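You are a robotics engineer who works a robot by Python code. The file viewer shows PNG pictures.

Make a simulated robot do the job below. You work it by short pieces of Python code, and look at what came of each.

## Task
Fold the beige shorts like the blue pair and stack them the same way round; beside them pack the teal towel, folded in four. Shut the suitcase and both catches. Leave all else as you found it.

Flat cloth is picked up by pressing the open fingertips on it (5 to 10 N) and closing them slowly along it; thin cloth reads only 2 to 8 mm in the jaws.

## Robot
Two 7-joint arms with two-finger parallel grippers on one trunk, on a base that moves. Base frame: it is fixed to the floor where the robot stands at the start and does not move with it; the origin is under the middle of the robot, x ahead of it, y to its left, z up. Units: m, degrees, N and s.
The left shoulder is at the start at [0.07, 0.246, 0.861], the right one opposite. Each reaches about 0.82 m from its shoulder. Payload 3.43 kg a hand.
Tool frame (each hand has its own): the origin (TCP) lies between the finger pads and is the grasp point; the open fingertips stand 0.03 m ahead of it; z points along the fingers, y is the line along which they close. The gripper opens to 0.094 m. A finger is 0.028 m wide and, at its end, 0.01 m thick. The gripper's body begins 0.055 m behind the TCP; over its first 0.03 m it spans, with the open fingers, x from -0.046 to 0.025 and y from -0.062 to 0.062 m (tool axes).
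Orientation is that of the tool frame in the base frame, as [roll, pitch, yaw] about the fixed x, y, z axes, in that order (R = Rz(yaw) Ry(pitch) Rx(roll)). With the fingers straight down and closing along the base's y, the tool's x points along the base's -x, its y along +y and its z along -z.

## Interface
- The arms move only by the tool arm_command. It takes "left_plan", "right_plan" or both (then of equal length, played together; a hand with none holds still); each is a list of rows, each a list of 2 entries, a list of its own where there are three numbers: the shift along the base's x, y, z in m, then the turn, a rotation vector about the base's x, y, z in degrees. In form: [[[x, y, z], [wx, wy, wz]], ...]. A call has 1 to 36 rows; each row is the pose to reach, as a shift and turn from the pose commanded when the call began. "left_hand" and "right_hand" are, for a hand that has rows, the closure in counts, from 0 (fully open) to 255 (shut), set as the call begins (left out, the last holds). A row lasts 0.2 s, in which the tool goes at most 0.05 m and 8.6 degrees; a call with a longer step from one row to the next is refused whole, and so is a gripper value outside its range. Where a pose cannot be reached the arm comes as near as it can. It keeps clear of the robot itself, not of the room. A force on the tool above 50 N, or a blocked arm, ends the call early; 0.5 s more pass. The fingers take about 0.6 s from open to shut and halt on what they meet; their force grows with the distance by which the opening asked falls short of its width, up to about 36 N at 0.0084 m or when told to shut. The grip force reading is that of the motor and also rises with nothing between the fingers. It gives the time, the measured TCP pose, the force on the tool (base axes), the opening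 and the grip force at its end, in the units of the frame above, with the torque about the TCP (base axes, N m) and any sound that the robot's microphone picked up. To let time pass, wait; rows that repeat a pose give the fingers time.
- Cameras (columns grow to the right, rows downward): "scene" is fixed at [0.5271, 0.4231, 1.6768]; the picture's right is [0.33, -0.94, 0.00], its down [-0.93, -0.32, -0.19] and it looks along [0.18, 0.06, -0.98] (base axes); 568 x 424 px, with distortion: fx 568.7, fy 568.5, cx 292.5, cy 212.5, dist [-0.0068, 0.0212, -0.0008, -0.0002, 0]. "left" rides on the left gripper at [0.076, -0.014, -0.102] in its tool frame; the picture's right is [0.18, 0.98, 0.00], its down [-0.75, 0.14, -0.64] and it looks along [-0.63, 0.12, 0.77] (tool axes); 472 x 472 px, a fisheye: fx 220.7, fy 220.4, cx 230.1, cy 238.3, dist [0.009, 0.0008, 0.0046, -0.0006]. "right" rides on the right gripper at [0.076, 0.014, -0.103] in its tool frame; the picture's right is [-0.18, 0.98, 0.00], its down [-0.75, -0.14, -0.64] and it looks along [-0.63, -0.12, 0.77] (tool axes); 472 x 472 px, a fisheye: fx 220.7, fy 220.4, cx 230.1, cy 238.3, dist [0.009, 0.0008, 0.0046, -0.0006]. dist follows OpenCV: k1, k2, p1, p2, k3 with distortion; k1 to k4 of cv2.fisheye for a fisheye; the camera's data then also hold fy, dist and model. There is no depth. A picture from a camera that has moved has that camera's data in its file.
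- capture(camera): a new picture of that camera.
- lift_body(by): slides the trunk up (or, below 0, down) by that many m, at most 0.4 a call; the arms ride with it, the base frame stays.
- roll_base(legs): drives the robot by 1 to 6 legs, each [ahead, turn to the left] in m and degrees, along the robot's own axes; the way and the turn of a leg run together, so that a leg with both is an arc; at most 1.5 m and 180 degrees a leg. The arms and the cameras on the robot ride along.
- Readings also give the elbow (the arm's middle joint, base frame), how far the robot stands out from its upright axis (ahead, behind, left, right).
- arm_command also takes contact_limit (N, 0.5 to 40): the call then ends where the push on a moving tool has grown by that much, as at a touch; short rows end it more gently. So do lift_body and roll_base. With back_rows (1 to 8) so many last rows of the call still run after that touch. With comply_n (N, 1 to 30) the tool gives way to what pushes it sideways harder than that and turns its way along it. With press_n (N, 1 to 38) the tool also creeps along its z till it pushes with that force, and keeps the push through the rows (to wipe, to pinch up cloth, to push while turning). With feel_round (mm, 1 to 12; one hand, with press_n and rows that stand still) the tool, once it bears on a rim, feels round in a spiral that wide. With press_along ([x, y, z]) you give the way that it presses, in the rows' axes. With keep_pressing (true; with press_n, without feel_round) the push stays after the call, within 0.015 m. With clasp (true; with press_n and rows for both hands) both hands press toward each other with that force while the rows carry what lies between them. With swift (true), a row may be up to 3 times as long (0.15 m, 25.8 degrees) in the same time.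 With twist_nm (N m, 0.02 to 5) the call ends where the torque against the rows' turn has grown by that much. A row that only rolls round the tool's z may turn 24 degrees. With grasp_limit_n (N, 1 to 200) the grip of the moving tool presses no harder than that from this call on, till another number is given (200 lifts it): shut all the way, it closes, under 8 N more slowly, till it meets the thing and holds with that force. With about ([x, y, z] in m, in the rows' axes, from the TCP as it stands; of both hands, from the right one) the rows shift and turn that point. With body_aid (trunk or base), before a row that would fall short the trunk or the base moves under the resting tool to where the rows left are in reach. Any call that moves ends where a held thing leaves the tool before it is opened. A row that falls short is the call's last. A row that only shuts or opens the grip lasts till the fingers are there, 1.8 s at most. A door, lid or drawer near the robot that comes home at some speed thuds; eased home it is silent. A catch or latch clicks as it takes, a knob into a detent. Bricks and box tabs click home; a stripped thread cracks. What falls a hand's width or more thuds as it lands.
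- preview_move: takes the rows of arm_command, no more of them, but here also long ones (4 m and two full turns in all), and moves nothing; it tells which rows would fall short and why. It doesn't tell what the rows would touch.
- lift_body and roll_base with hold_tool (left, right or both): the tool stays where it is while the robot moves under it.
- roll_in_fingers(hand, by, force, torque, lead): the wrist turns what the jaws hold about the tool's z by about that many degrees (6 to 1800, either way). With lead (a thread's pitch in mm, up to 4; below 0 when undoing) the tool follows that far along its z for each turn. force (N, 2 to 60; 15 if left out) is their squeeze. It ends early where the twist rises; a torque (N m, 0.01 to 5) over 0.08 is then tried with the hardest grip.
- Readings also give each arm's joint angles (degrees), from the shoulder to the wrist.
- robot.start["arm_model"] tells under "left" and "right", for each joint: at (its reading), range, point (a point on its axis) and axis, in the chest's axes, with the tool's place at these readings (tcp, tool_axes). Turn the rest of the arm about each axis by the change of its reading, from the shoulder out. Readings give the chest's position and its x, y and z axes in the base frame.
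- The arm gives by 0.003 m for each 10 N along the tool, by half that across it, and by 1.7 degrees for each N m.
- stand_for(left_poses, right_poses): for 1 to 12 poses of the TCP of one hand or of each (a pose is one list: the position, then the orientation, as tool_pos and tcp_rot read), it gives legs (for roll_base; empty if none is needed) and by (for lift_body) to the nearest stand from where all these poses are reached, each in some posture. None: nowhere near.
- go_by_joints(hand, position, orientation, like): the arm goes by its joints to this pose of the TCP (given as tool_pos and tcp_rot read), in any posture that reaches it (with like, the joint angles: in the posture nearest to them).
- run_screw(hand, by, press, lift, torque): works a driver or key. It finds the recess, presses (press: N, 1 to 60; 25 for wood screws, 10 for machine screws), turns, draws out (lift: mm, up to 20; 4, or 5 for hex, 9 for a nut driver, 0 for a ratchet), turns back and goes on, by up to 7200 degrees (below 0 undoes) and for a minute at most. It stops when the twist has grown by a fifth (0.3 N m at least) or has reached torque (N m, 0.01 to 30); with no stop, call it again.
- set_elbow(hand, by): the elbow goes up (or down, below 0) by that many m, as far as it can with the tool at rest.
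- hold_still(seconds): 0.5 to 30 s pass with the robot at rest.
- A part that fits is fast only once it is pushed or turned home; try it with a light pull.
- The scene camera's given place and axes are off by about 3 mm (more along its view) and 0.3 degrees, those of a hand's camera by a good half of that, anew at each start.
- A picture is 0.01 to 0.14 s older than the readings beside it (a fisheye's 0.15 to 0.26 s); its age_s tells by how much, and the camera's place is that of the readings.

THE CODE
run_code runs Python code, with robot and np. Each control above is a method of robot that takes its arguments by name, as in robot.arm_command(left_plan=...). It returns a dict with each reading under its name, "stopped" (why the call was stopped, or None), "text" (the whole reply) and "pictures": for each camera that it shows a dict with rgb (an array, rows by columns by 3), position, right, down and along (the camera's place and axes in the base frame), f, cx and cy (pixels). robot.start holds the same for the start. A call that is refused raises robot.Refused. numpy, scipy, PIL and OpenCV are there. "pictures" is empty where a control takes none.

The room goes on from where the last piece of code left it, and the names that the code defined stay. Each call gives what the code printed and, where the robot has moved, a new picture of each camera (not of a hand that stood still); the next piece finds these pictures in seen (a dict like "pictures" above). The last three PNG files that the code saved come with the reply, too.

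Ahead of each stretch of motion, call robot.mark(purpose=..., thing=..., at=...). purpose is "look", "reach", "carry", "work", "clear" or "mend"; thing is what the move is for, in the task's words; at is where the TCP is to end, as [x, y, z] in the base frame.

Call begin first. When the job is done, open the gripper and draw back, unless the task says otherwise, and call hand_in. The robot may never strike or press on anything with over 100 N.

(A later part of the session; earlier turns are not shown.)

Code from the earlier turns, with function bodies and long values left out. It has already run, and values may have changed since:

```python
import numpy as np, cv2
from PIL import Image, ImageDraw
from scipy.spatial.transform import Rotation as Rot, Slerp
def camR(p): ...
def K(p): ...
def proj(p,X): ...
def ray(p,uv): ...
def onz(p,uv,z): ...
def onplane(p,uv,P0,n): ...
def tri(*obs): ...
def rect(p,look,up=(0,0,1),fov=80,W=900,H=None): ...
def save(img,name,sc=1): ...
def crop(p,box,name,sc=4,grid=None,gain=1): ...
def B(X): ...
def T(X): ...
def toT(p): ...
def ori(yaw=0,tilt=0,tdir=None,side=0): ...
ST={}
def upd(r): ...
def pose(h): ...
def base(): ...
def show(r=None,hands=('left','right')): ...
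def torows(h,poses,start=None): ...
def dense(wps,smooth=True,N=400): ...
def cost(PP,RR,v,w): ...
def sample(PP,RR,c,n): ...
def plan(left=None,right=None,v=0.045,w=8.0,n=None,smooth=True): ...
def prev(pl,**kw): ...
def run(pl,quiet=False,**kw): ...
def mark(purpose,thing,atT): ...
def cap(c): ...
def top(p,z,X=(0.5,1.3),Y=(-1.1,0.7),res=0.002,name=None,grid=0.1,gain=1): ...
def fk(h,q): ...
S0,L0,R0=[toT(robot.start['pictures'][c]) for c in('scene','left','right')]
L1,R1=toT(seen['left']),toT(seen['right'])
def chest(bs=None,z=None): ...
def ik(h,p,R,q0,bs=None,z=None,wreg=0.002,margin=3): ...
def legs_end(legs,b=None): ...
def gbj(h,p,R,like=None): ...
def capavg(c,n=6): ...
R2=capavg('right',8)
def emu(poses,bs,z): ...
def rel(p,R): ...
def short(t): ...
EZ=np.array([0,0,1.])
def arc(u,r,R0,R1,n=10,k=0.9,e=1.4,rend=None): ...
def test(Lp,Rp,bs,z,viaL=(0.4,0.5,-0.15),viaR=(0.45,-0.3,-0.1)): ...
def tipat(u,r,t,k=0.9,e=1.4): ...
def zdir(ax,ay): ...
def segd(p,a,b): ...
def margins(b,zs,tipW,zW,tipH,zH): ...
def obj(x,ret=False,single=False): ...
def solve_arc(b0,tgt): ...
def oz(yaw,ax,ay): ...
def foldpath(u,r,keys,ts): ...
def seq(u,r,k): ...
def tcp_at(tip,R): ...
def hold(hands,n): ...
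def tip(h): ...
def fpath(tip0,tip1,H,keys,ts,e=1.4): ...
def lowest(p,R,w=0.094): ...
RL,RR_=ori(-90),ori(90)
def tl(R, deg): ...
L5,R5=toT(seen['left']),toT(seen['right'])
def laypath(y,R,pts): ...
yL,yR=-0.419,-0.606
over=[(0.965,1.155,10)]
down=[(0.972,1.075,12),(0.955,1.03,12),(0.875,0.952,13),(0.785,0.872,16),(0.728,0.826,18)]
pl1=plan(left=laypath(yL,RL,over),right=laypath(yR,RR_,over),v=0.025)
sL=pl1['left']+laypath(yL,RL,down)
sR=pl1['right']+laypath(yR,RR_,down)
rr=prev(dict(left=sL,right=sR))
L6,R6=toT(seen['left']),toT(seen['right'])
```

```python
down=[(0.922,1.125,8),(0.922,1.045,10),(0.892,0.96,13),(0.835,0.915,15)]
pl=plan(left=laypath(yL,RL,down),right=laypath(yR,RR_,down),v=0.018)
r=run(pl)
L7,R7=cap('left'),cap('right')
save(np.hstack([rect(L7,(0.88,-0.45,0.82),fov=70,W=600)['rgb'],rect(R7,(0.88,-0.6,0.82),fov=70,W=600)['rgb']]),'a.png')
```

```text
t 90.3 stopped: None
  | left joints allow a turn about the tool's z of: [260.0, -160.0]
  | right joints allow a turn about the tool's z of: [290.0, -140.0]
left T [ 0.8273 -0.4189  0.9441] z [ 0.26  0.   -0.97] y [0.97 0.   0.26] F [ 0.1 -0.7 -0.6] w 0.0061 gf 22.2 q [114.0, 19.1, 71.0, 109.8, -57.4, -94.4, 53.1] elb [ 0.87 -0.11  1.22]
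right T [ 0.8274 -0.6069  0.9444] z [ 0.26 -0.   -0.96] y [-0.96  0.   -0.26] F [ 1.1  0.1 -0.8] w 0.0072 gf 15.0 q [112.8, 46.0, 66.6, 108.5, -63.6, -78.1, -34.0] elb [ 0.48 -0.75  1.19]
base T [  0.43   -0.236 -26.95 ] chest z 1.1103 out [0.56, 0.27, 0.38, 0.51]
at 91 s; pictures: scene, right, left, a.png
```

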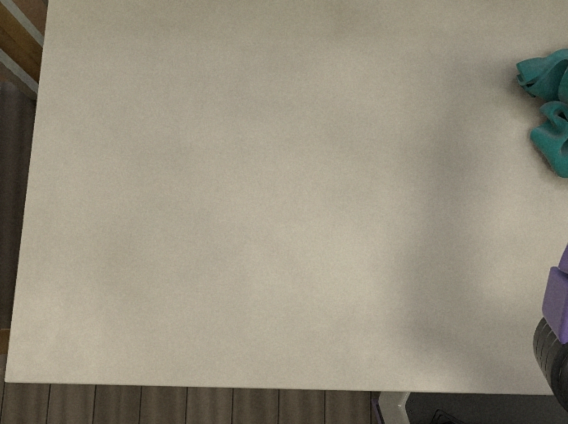

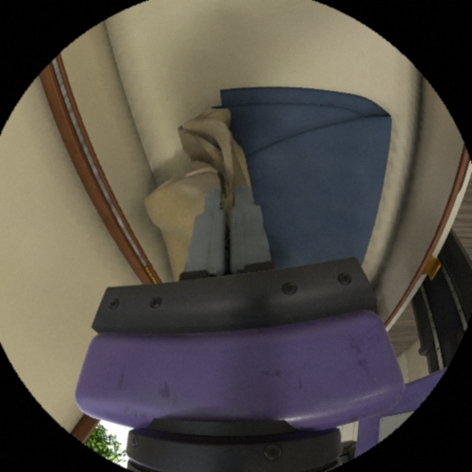

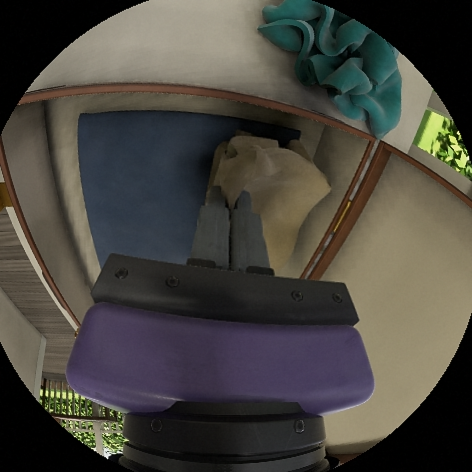

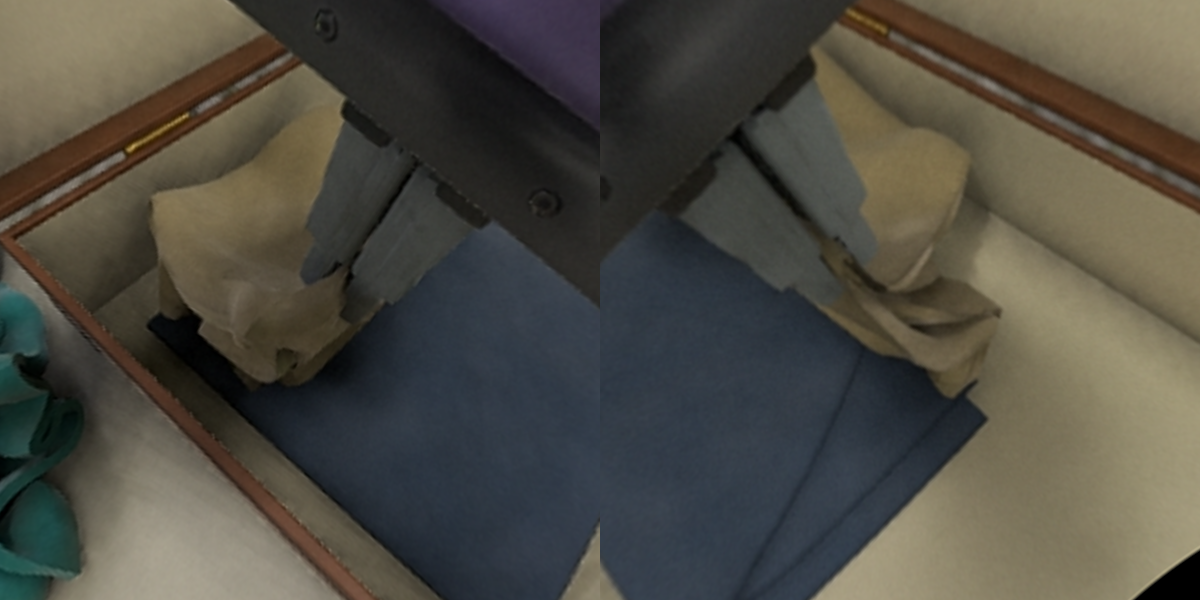

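```python
down=[(0.765,0.91,17),(0.722,0.872,18)]
pl=plan(left=laypath(yL,RL,down),right=laypath(yR,RR_,down),v=0.018); rr=prev(pl)
r=run(pl)
L7,R7=cap('left'),cap('right')
save(np.hstack([rect(L7,(0.84,-0.45,0.82),fov=80,W=700)['rgb'],rect(R7,(0.84,-0.6,0.82),fov=80,W=700)['rgb']]),'a.png')
```

```text
every row is in reach
t 92.8 stopped: None
  | left joints allow a turn about the tool's z of: [280.0, -120.0]
  | right joints allow a turn about the tool's z of: [200.0, -140.0]
left T [ 0.7125 -0.4196  0.9006] z [ 0.31  0.   -0.95] y [ 0.95 -0.    0.31] F [ 0.  -0.6 -0.8] w 0.0061 gf 22.8 q [115.5, 3.6, 69.5, 117.8, -60.8, -90.1, 74.0] elb [ 0.84 -0.18  1.23]
right T [ 0.7127 -0.6056  0.9001] z [ 0.3   0.   -0.95] y [-0.95 -0.   -0.3 ] F [ 0.9 -0.7 -0.4] w 0.0072 gf 13.9 q [113.2, 68.5, 59.9, 134.3, -80.1, -75.9, -28.3] elb [ 0.37 -0.78  1.15]
base T [  0.43   -0.236 -26.95 ] chest z 1.1116 out [0.46, 0.27, 0.31, 0.58]
at 93 s; pictures: scene, right, left, a.png
```

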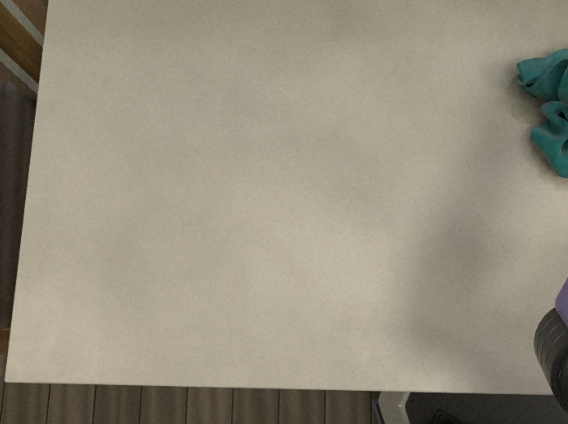

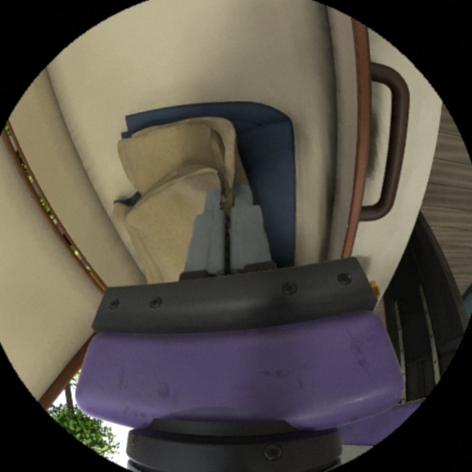

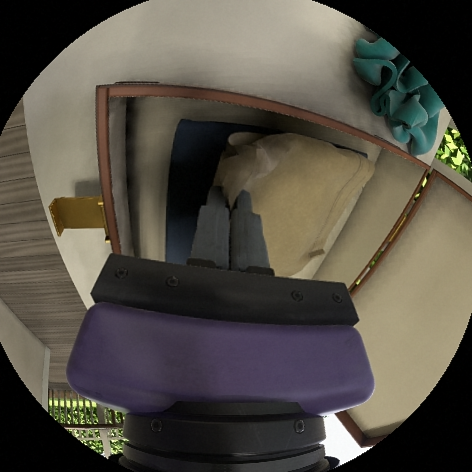

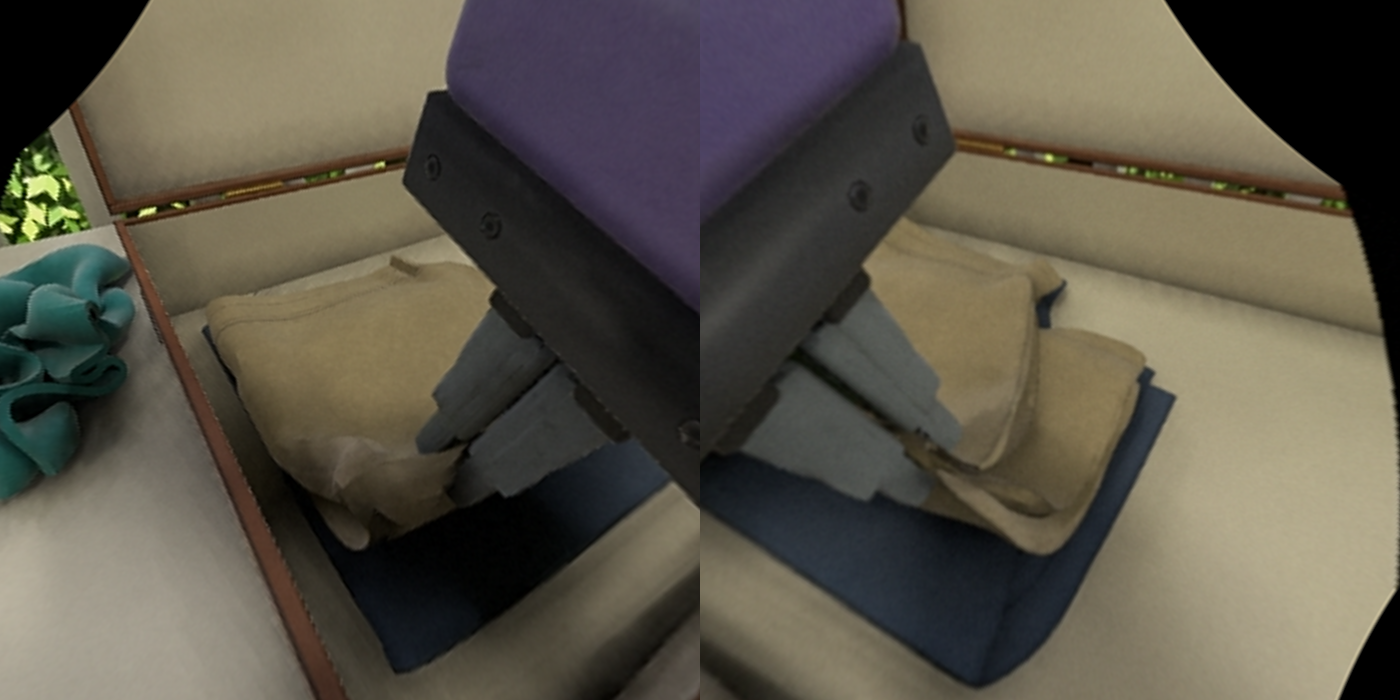

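```python
down=[(0.713,0.845,15),(0.712,0.820,13)]
pl=plan(left=laypath(yL,RL,down),right=laypath(yR,RR_,down),v=0.015); rr=prev(pl)
r=run(pl)
mark('clear','beige shorts',tcp_at((0.72,yR,0.95),RR_))
up=[(0.712,0.820,13)]*2+[(0.711,0.83,12),(0.708,0.845,10),(0.705,0.865,8),(0.71,0.895,8),(0.72,0.93,8),(0.73,0.97,8)]
r=run(dict(left=laypath(yL,RL,up),right=laypath(yR,RR_,up)),left_hand=170,right_hand=170)
L7,R7=cap('left'),cap('right')
save(np.hstack([rect(L7,(0.8,-0.47,0.82),fov=80,W=700)['rgb'],rect(R7,(0.8,-0.6,0.82),fov=80,W=700)['rgb']]),'a.png')
```

```text
every row is in reach
t 94.2 stopped: None
  | left joints allow a turn about the tool's z of: [260.0, -110.0]
  | right joints allow a turn about the tool's z of: [200.0, -140.0]
left T [ 0.7037 -0.42    0.852 ] z [ 0.23 -0.01 -0.97] y [ 0.97 -0.    0.23] F [-1.  -3.5  6.3] w 0.0061 gf 22.8 q [108.4, 3.0, 65.8, 116.4, -68.3, -84.4, 72.8] elb [ 0.85 -0.19  1.19]
right T [ 0.7046 -0.6064  0.8514] z [ 0.23 -0.   -0.97] y [-0.97  0.   -0.23] F [ 0.5 -0.4  4.7] w 0.0072 gf 14.9 q [108.5, 65.1, 55.9, 131.3, -84.8, -72.6, -28.2] elb [ 0.39 -0.78  1.14]
base T [  0.43   -0.236 -27.05 ] chest z 1.1118 out [0.46, 0.27, 0.31, 0.57]
t 96.3 stopped: None
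  | left joints allow a turn about the tool's z of: [280.0, -160.0]
  | right joints allow a turn about the tool's z of: [260.0, -150.0]
left T [ 0.7266 -0.4177  0.9976] z [ 0.13  0.   -0.99] y [0.99 0.   0.13] F [-0.3  0.7 -0.7] w 0.031 gf 0.0 q [120.6, 14.8, 79.3, 114.7, -40.8, -96.5, 61.5] elb [ 0.85 -0.12  1.25]
right T [ 0.7256 -0.606   0.9974] z [ 0.14  0.   -0.99] y [-0.99 -0.   -0.14] F [ 0.7 -0.5 -1.2] w 0.0313 gf 0.0 q [125.5, 59.2, 65.4, 123.7, -47.4, -95.2, -27.7] elb [ 0.41 -0.76  1.2 ]
base T [  0.43   -0.236 -26.95 ] chest z 1.1102 out [0.48, 0.27, 0.35, 0.55]
at 96 s; pictures: scene, right, left, a.png
```

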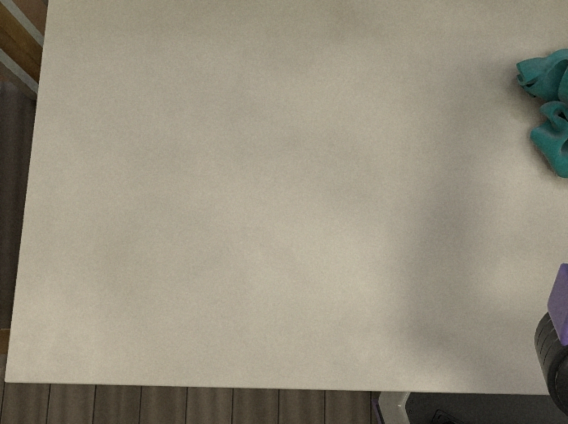

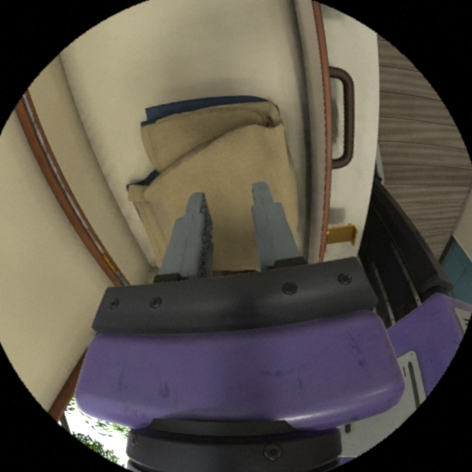

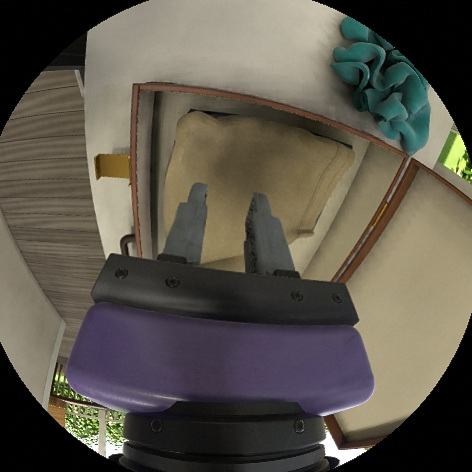

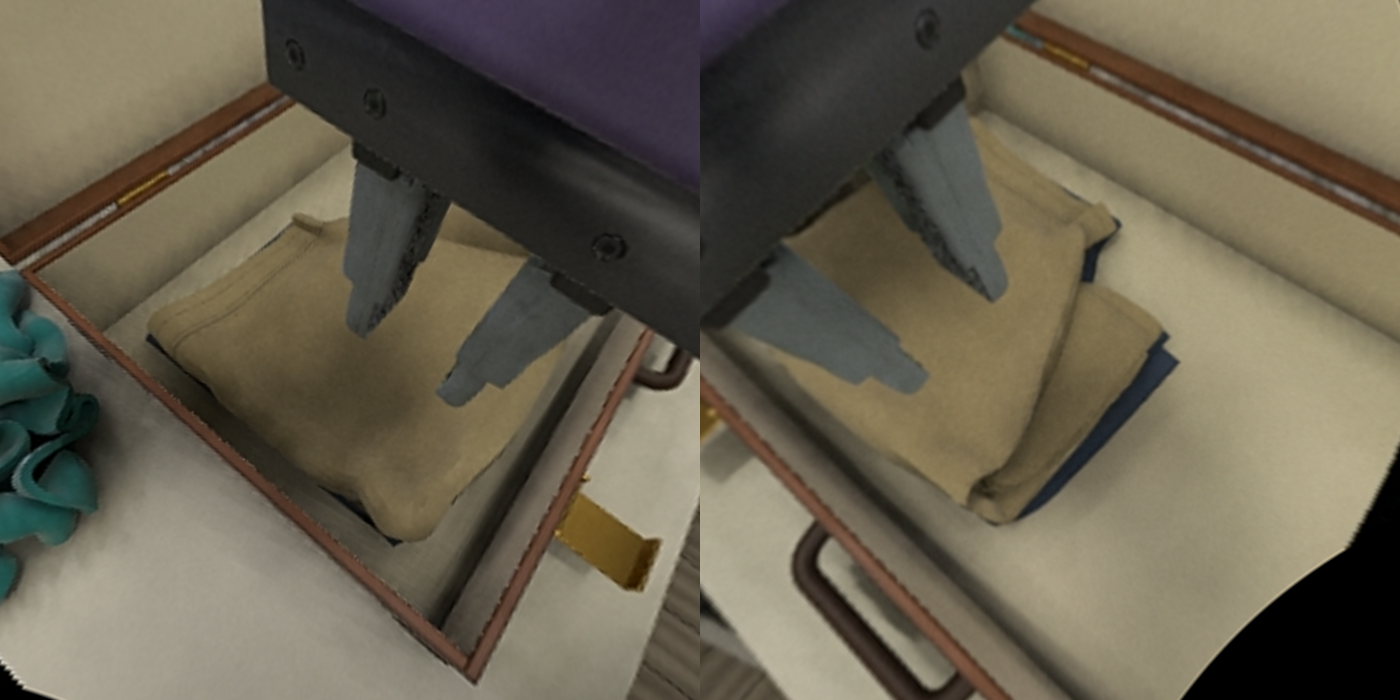

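```python
a=top(L7,0.80,X=(0.62,1.03),Y=(-0.75,-0.32),res=0.0007); b=top(R7,0.80,X=(0.62,1.03),Y=(-0.75,-0.32),res=0.0007)
save(np.hstack([a,b]),'a.png')
ims=[top(p,0.805,X=(0.83,1.19),Y=(-0.40,-0.08),res=0.0006,gain=1.5) for p in(L5,L6,L7)]
save(np.hstack(ims),'b.png')
ims=[top(p,0.805,X=(0.83,1.19),Y=(-0.40,-0.08),res=0.0006,gain=1.5) for p in(S0,R2,L1)]
save(np.hstack(ims),'c.png')
```

```text
at 96 s; pictures: a.png, b.png, c.png
```

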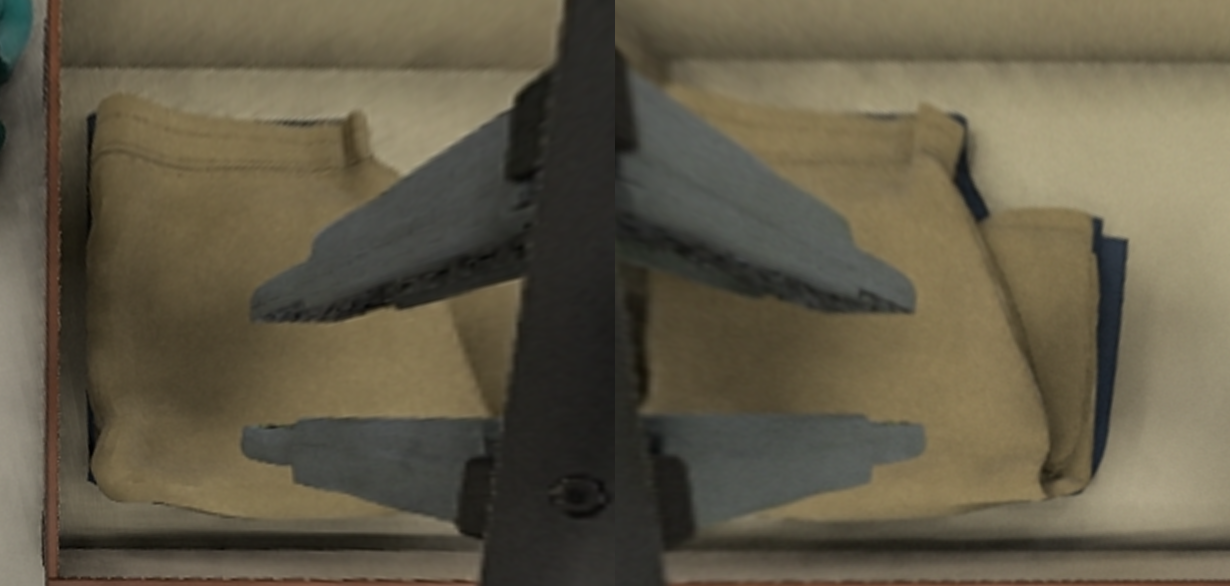

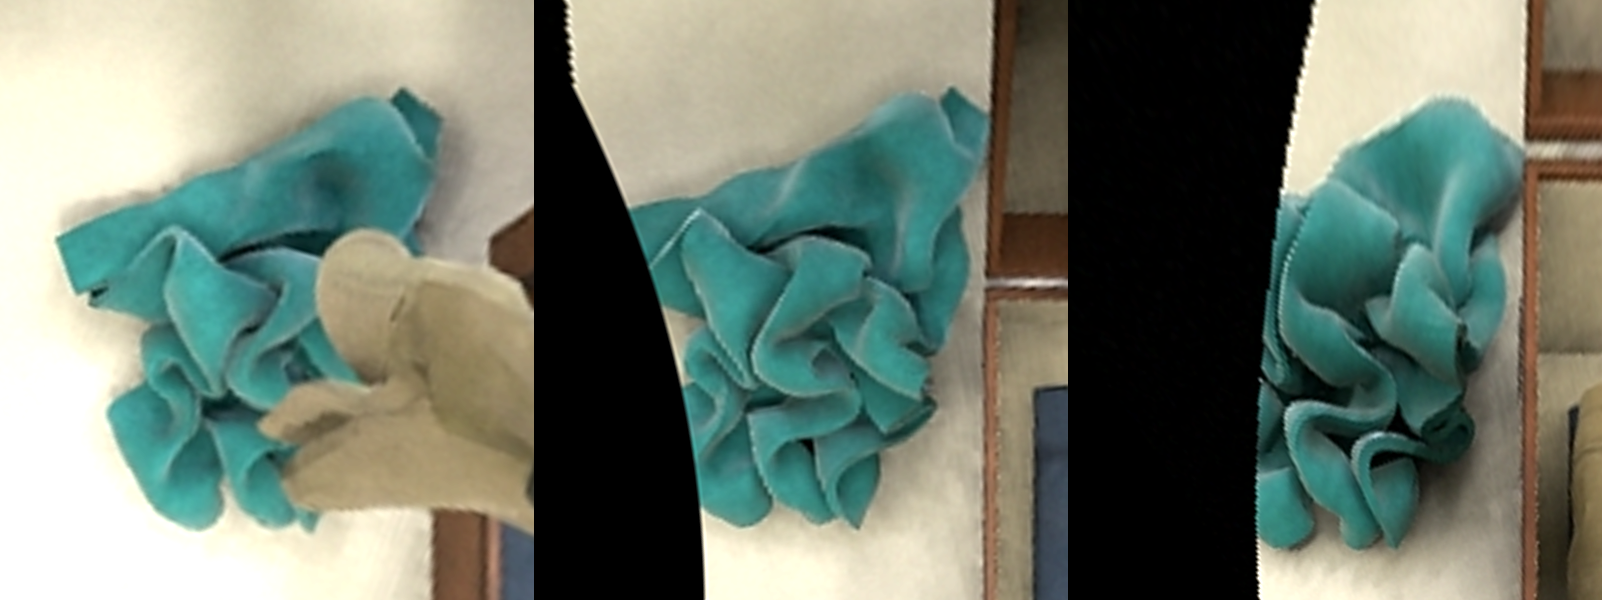

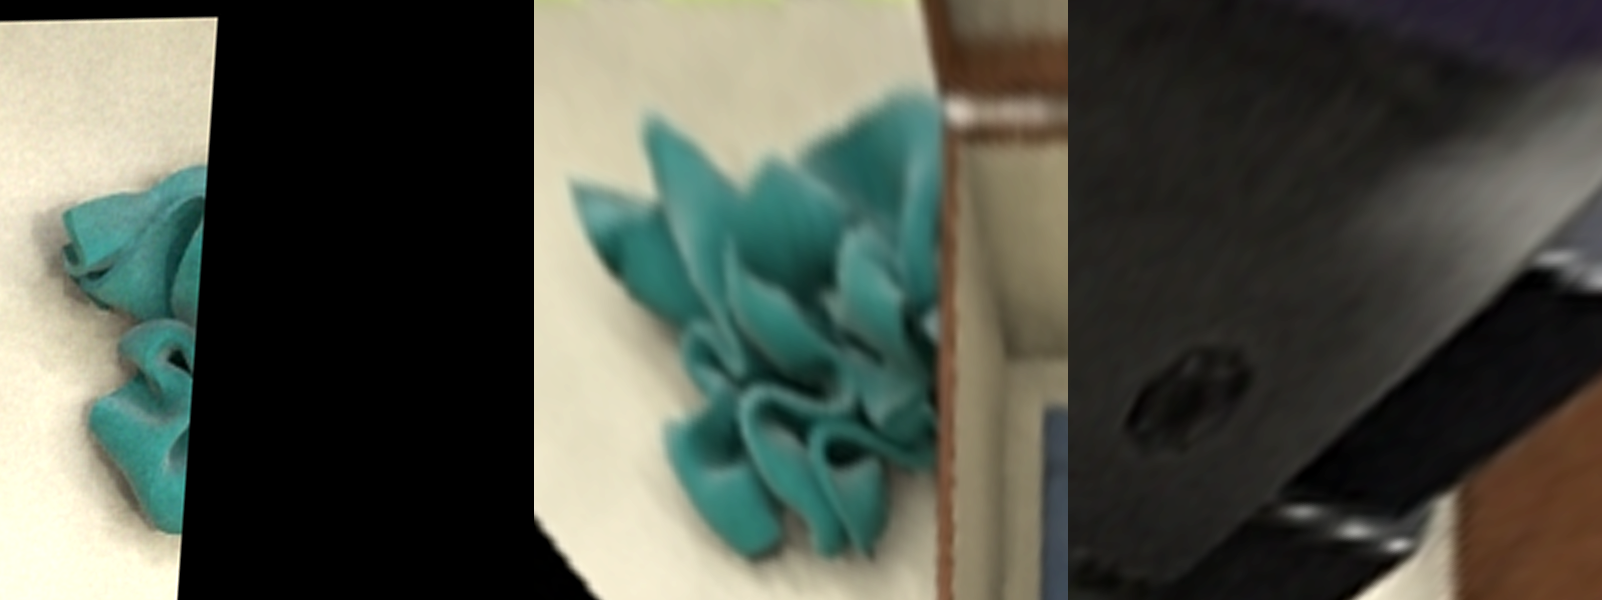

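```python
crop(S0,(505,35,568,125),'a.png',10,10,gain=1.4)
crop(L5,(160,40,320,160),'b.png',7,10,gain=1.4)
crop(R2,(350,90,440,195),'c.png',9,10,gain=1.5)
```

```text
at 96 s; pictures: a.png, b.png, c.png
```

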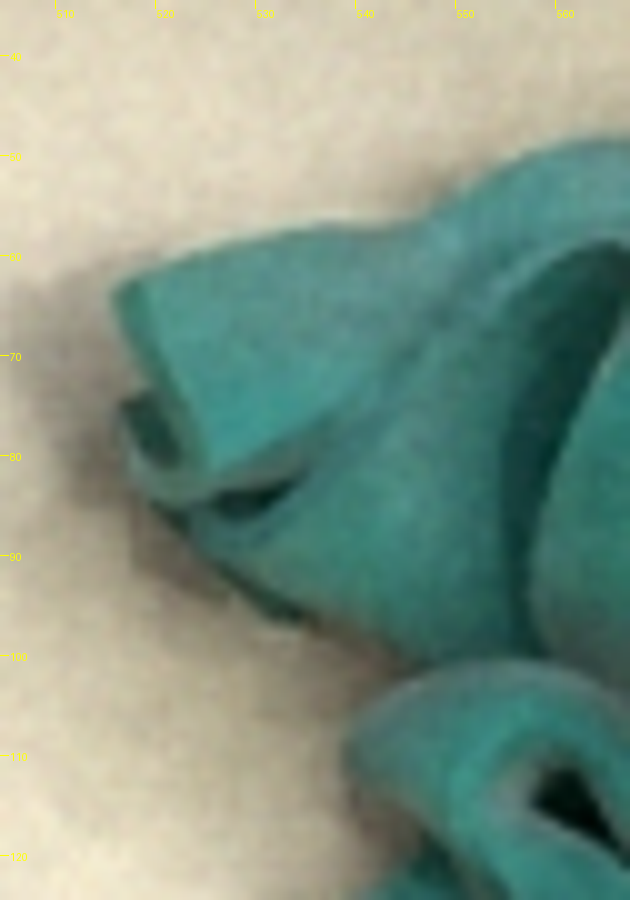

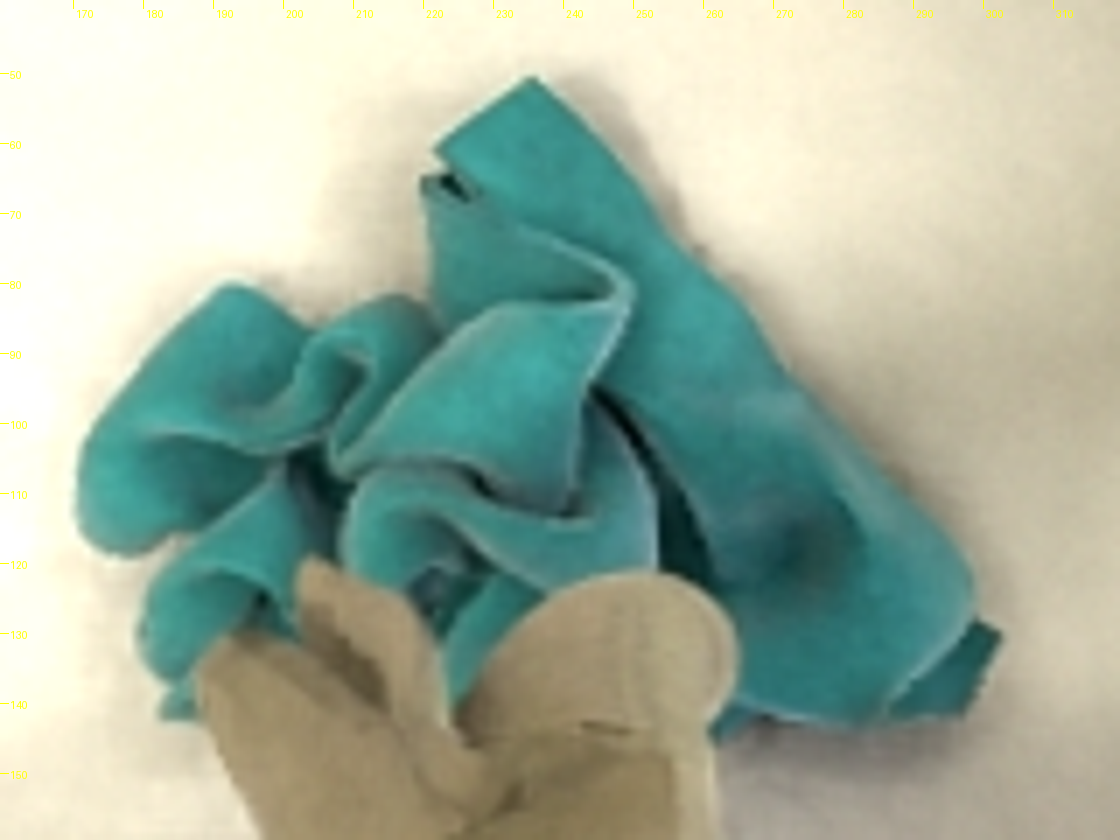

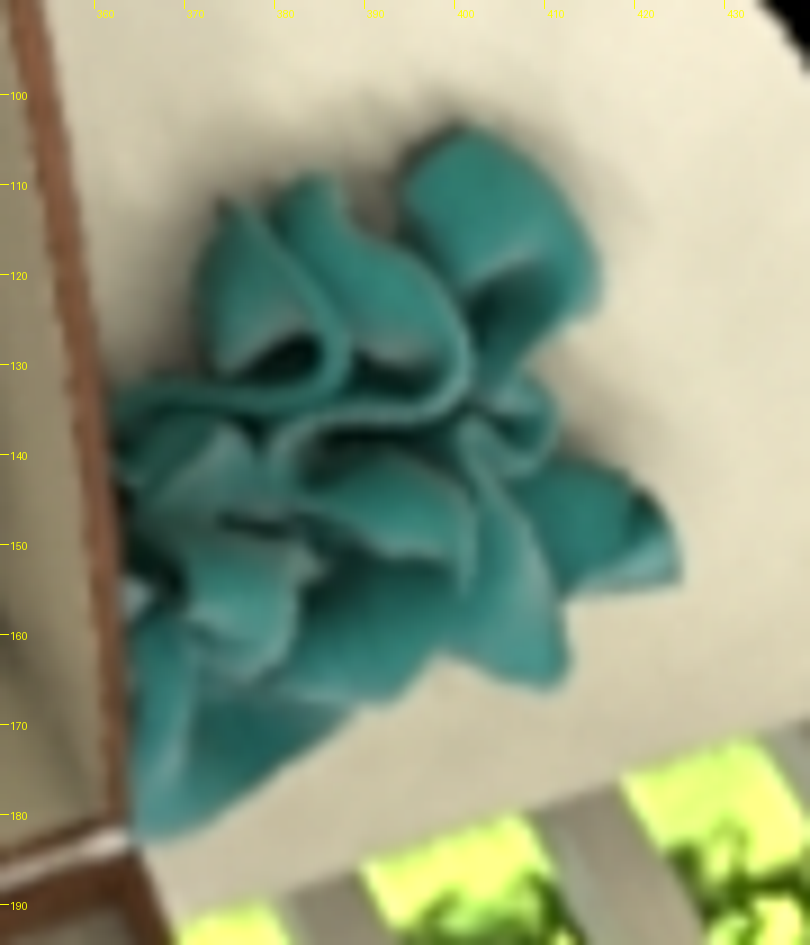

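```python
print(tri((S0,(516,63.5)),(L5,(235.5,50)),(R2,(425,154))))
Rg=ori(-80,22)
pl=plan(left=[((0.80,-0.28,1.03),ori(-88,10)),((1.01,-0.045,0.925),Rg)]); rr=prev(pl)
mark('reach','teal towel',(1.01,-0.045,0.925))
r=run(pl,left_hand=90)
L8=capavg('left',3)
save(rect(L8,(1.0,-0.2,0.81),fov=65,W=1100),'a.png')
```

```text
(array([ 1.0517, -0.1146,  0.8207]), [2.7, 2.7, 1.4])
every row is in reach
t 99.3 stopped: None
  | left joints allow a turn about the tool's z of: [160.0, -190.0]
left T [ 1.0103 -0.0446  0.9243] z [ 0.06 -0.37 -0.93] y [ 0.98  0.17 -0.  ] F [-0.5 -0.5 -0.5] w 0.0608 gf 0.2 q [114.5, 99.4, 66.3, 111.2, -52.3, -90.0, -15.5] elb [0.72 0.22 1.09]
base T [  0.43   -0.236 -26.95 ] chest z 1.1107 out [0.48, 0.27, 0.6, 0.55]
at 99 s; pictures: scene, left, a.png
```

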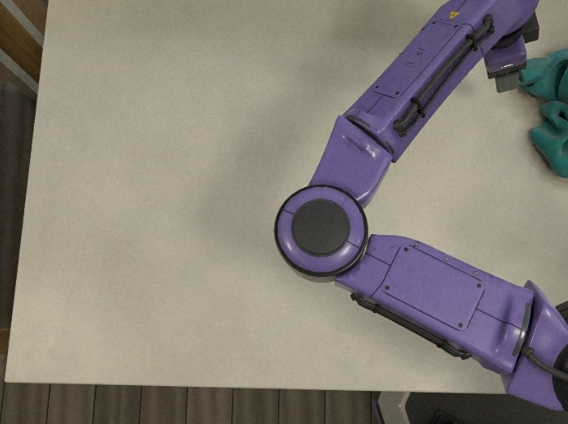

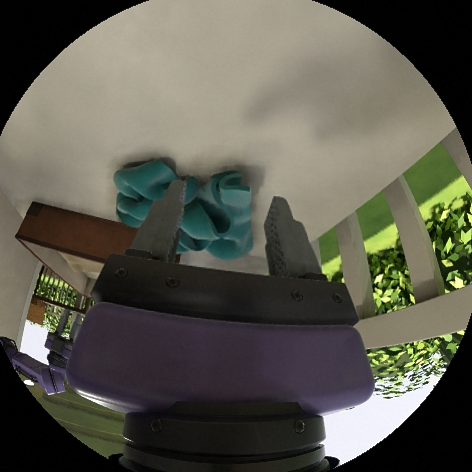

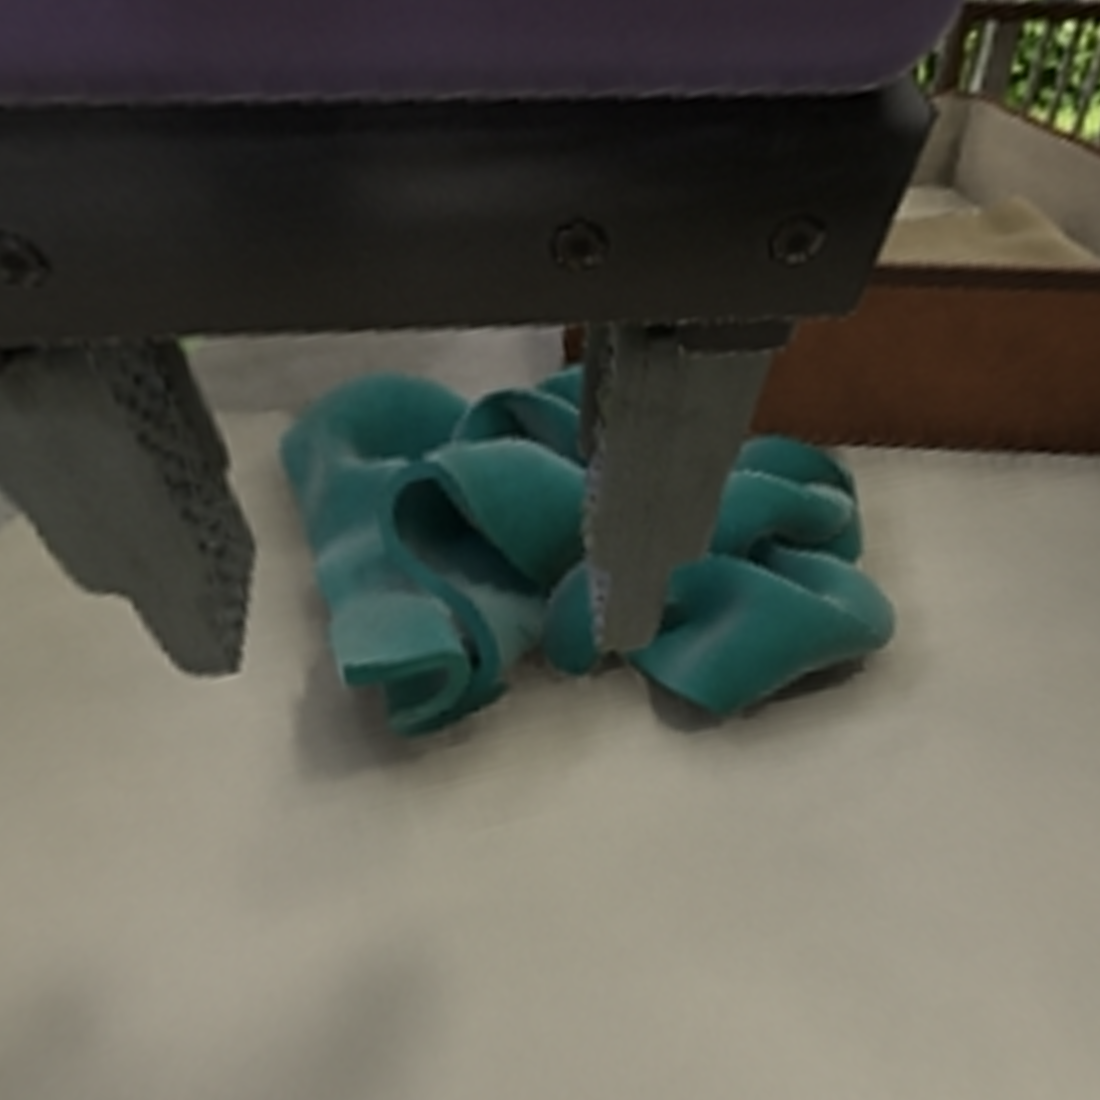

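```python
L8=capavg('left',8)
v8=rect(L8,(1.035,-0.125,0.81),fov=22,W=900); g=np.clip(v8['rgb']*1.9,0,255).astype(np.uint8); save(g,'a.png')
v=rect(L8,(1.0,-0.2,0.81),fov=65,W=1100)
print('corner',tri((v,(344,668)),(L5,(235.5,50)),(S0,(516,63.5))), tri((v,(344,668)),(L5,(235.5,50))))
print('bend',tri((v,(466,660)),(L5,(222,61)),(S0,(525,81))), tri((v,(466,660)),(L5,(222,61))))
print('lower',tri((v,(390,722)),(S0,(517,75))))
print('peak',tri((v,(425,462)),(L5,(249,81))))
```

```text
corner (array([ 1.0491, -0.1122,  0.827 ]), [4.3, 2.1, 2.6]) (array([ 1.0482, -0.1144,  0.8265]), [8.3, 1.1])
bend (array([ 1.0184, -0.1253,  0.8229]), [3.4, 2.5, 3.3]) (array([ 1.0164, -0.1277,  0.82  ]), [7.4, 1.1])
lower (array([ 1.0424, -0.1193,  0.8013]), [4.1, 0.8])
peak (array([ 1.0445, -0.1852,  0.8529]), [13.5, 2.3])
at 99 s; pictures: a.png
```

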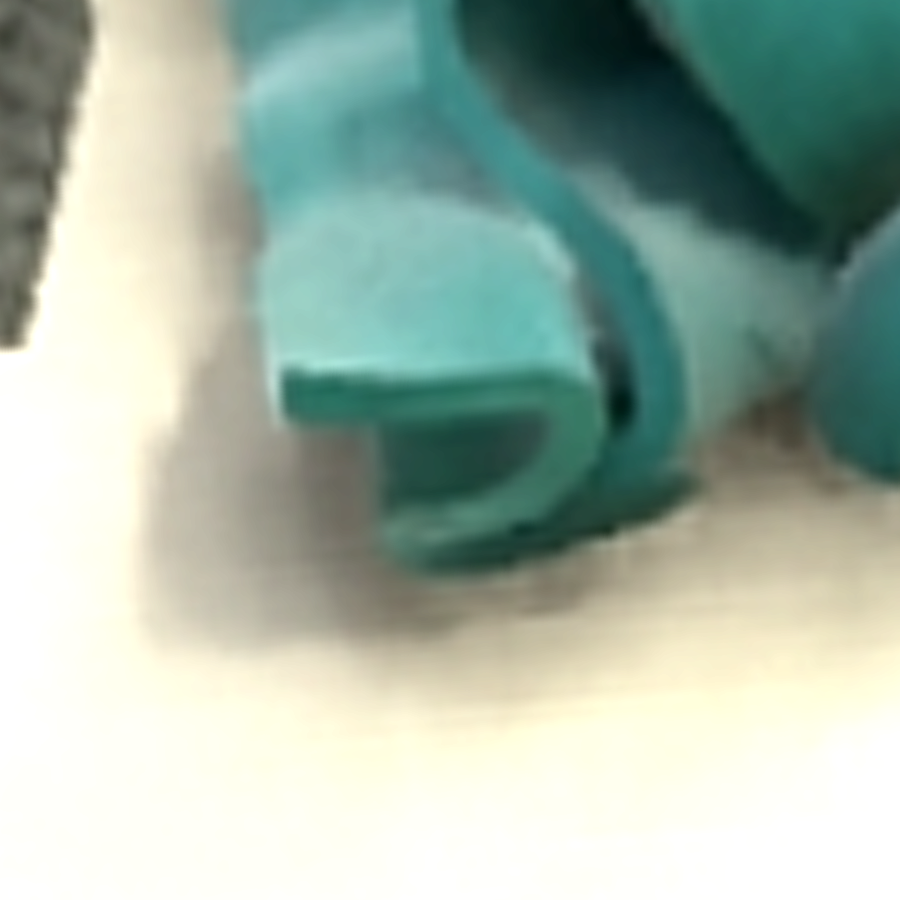

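```python
p,R=pose('left')
def intool(uv,x): 
    X=onplane(L8,uv,p+R.apply([x,0,0]),R.apply([1,0,0])); return R.inv().apply(X-p)
for nm,uv in dict(railL=(92,300),railR=(357,322),purpL1=(90,308),purpL2=(66,372),purpR1=(356,330),purpR2=(375,388),purpB=(220,412)).items():
    print(nm,intool(uv,0.025),intool(uv,0.03))
def frame(z,x):
    z=np.array(z,float); z/=np.linalg.norm(z); x=np.array(x,float); x-=z*(x@z); x/=np.linalg.norm(x)
    return Rot.from_matrix(np.array([x,np.cross(z,x),z]).T)
dn=np.radians(28); zg=np.array([0,-np.cos(dn),-np.sin(dn)]); Rg=frame(zg,(-1,0,0)); upv=-Rg.as_matrix()[:,1]
edge=np.array([1.040,-0.117,0.822])        # middle of the flap's edge, where the finger crosses it
wopen=0.036
mouth=edge+upv*(wopen/2-0.007)
pre=mouth-zg*0.02; fin=mouth+zg*0.021
pl=plan(left=[(tcp_at(pre+np.array([0,0.02,0.015]),Rg),Rg),(tcp_at(pre,Rg),Rg)]); rr=prev(pl); print(pre,fin,lowest(tcp_at(fin,Rg),Rg,wopen))
print(ik('left',tcp_at(pre,Rg),Rg,ST['left_joint angles']))
```

```text
railL [ 0.025  -0.0422 -0.0749] [ 0.03   -0.0394 -0.0776]
railR [ 0.025   0.037  -0.0738] [ 0.03    0.0319 -0.0766]
purpL1 [ 0.025  -0.0418 -0.0774] [ 0.03   -0.0391 -0.0798]
purpL2 [ 0.025  -0.0419 -0.0956] [ 0.03   -0.0392 -0.0963]
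purpR1 [ 0.025   0.0354 -0.0767] [ 0.03    0.0305 -0.0793]
purpR2 [ 0.025   0.0361 -0.0963] [ 0.03    0.0311 -0.0969]
purpB [ 0.025  -0.0068 -0.0978] [ 0.03   -0.0075 -0.0982]
every row is in reach
[ 1.04   -0.1045  0.8411] [ 1.04   -0.1407  0.8219] (np.float64(0.807), np.float64(0.847), np.float64(0.799))
(array([100. ,  89.6,  52.7,  89.4,   1.4, -64.9,   2.3]), 0.0, 0.0, array([0.76, 0.2 , 1.1 ]))
at 99 s; pictures: scene
```

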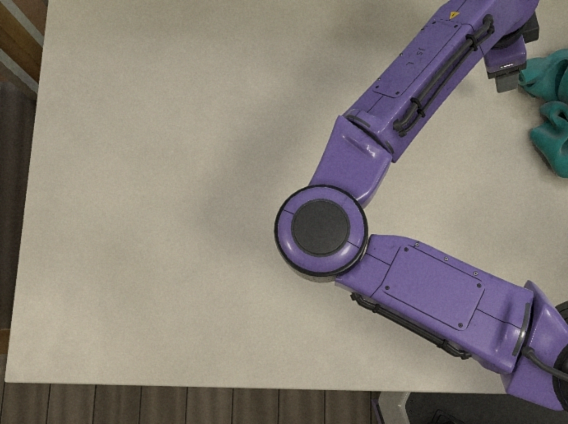

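```python
mark('reach','teal towel, corner',tcp_at(fin,Rg))
r=run(pl,left_hand=157)
L9=capavg('left',4)
v9=rect(L9,(1.04,-0.117,0.825),fov=50,W=1000); im=Image.fromarray(np.clip(v9['rgb']*1.6,0,255).astype(np.uint8)); dr=ImageDraw.Draw(im)
for X in[(1.049,-0.113,0.826),(1.018,-0.126,0.823),(1.0424,-0.1193,0.8013)]:
    u,v_=proj(v9,X); dr.ellipse([u-4,v_-4,u+4,v_+4],outline=(255,0,0))
im.save('a.png')
```

```text
t 102.3 stopped: None
  | left joints allow a turn about the tool's z of: [170.0, -170.0]
left T [ 1.0399 -0.0786  0.8554] z [ 0.   -0.88 -0.47] y [-0.    0.47 -0.88] F [-0.8 -1.  -1.6] w 0.036 gf 0.0 q [103.6, 89.3, 49.1, 89.1, 1.5, -65.2, 2.4] elb [0.76 0.19 1.1 ]
base T [  0.431  -0.236 -26.95 ] chest z 1.1107 out [0.5, 0.27, 0.62, 0.55]
at 102 s; pictures: scene, left, a.png
```

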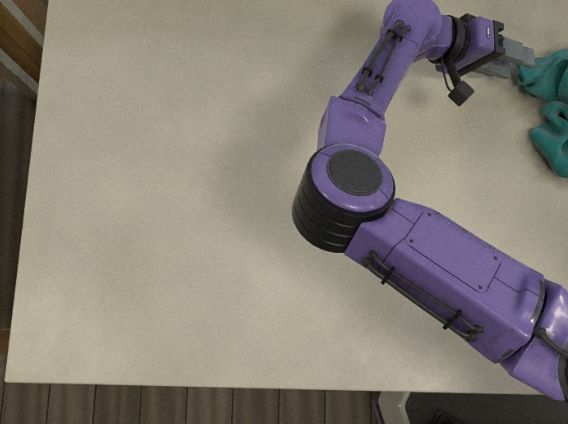

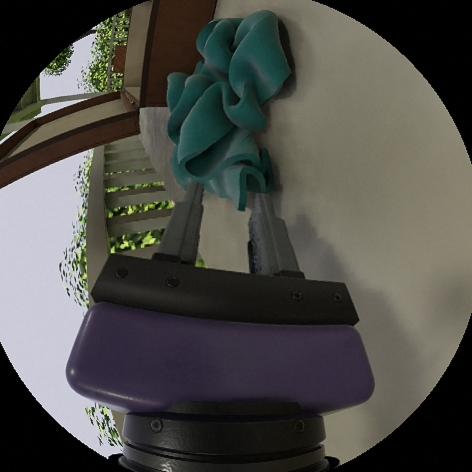

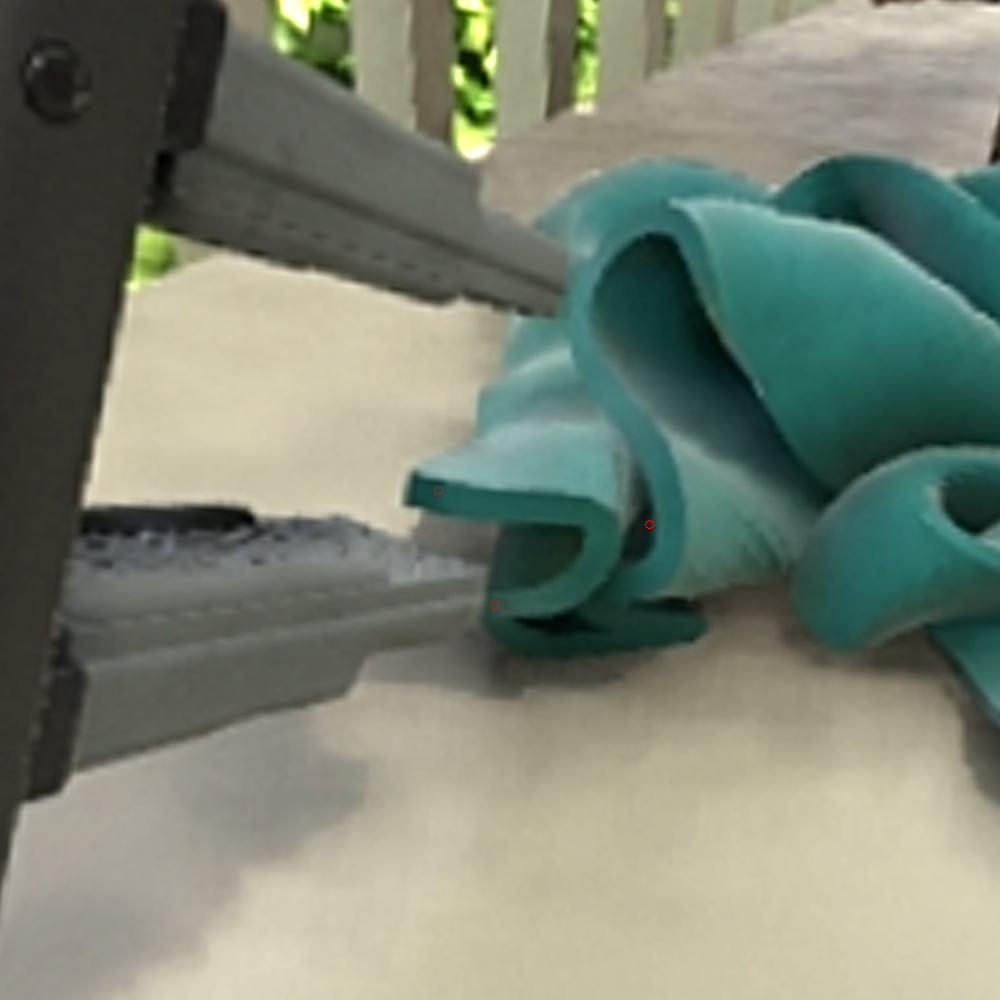

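```python
print('corner top',tri((v9,(412,472)),(v8,(280,370))),'bottom',tri((v9,(406,505)),(v8,(283,420))))
print('bend',tri((v9,(606,503)),(v8,(580,378))))
print('lower',tri((v9,(495,610)),(v8,(385,535))))
p,R=pose('left')
for x in(-0.014,0.014):
    for y in(-0.018,0.018,0.028): print(x,y,(p+R.apply([x,y,0.03])).round(4),proj(v9,p+R.apply([x,y,0.03])).round())
```

```text
corner top (array([ 1.0477, -0.1055,  0.8343]), [5.4, 7.9]) bottom (array([ 1.046 , -0.1014,  0.8313]), [5.7, 8.2])
bend (array([ 1.0177, -0.1109,  0.8362]), [8.3, 11.5])
lower (array([ 1.0396, -0.1148,  0.8045]), [0.3, 0.5])
-0.014 -0.018 [ 1.0539 -0.1136  0.8571] [407. 298.]
-0.014 0.018 [ 1.0539 -0.0966  0.8254] [350. 533.]
-0.014 0.028 [ 1.0539 -0.0919  0.8166] [335. 596.]
0.014 -0.018 [ 1.0259 -0.1136  0.8571] [576. 340.]
0.014 0.018 [ 1.0259 -0.0966  0.8254] [509. 593.]
0.014 0.028 [ 1.0259 -0.0919  0.8166] [491. 661.]
at 102 s; pictures: none, as the robot has not moved
```

```python
fin=np.array([1.042,-0.134,0.8255])
pl=plan(left=[(tcp_at(fin,Rg),Rg)],v=0.008)
r=run(pl)
r=run(hold(('left',),4),left_hand=255)
L10=capavg('left',2)
v=rect(L10,(1.04,-0.125,0.825),fov=55,W=900); save(np.clip(v['rgb']*1.6,0,255).astype(np.uint8),'a.png')
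```

```text
t 103.9 stopped: None
  | left joints allow a turn about the tool's z of: [170.0, -200.0]
left T [ 1.0422 -0.1074  0.8393] z [ 0.   -0.88 -0.47] y [ 0.    0.47 -0.88] F [-1.3 -1.4 -1.8] w 0.036 gf 0.0 q [101.3, 84.2, 47.6, 89.0, 5.2, -59.6, -2.8] elb [0.78 0.18 1.1 ]
base T [  0.43   -0.236 -26.95 ] chest z 1.1107 out [0.52, 0.27, 0.6, 0.55]
t 105.0 stopped: None
  | left_mean force: [-0.81, -1.68, -1.9]
  | right_mean force: [0.79, -0.45, -0.21]
  | left joints allow a turn about the tool's z of: [170.0, -200.0]
left T [ 1.0422 -0.1075  0.8392] z [ 0.   -0.88 -0.47] y [ 0.    0.47 -0.88] F [-1.  -1.8 -2.1] w 0.0029 gf 36.2 q [101.3, 84.2, 47.6, 89.0, 5.2, -59.6, -2.8] elb [0.78 0.18 1.1 ]
base T [  0.43   -0.236 -26.95 ] chest z 1.1107 out [0.51, 0.27, 0.6, 0.55]
at 105 s; pictures: scene, left, a.png
```

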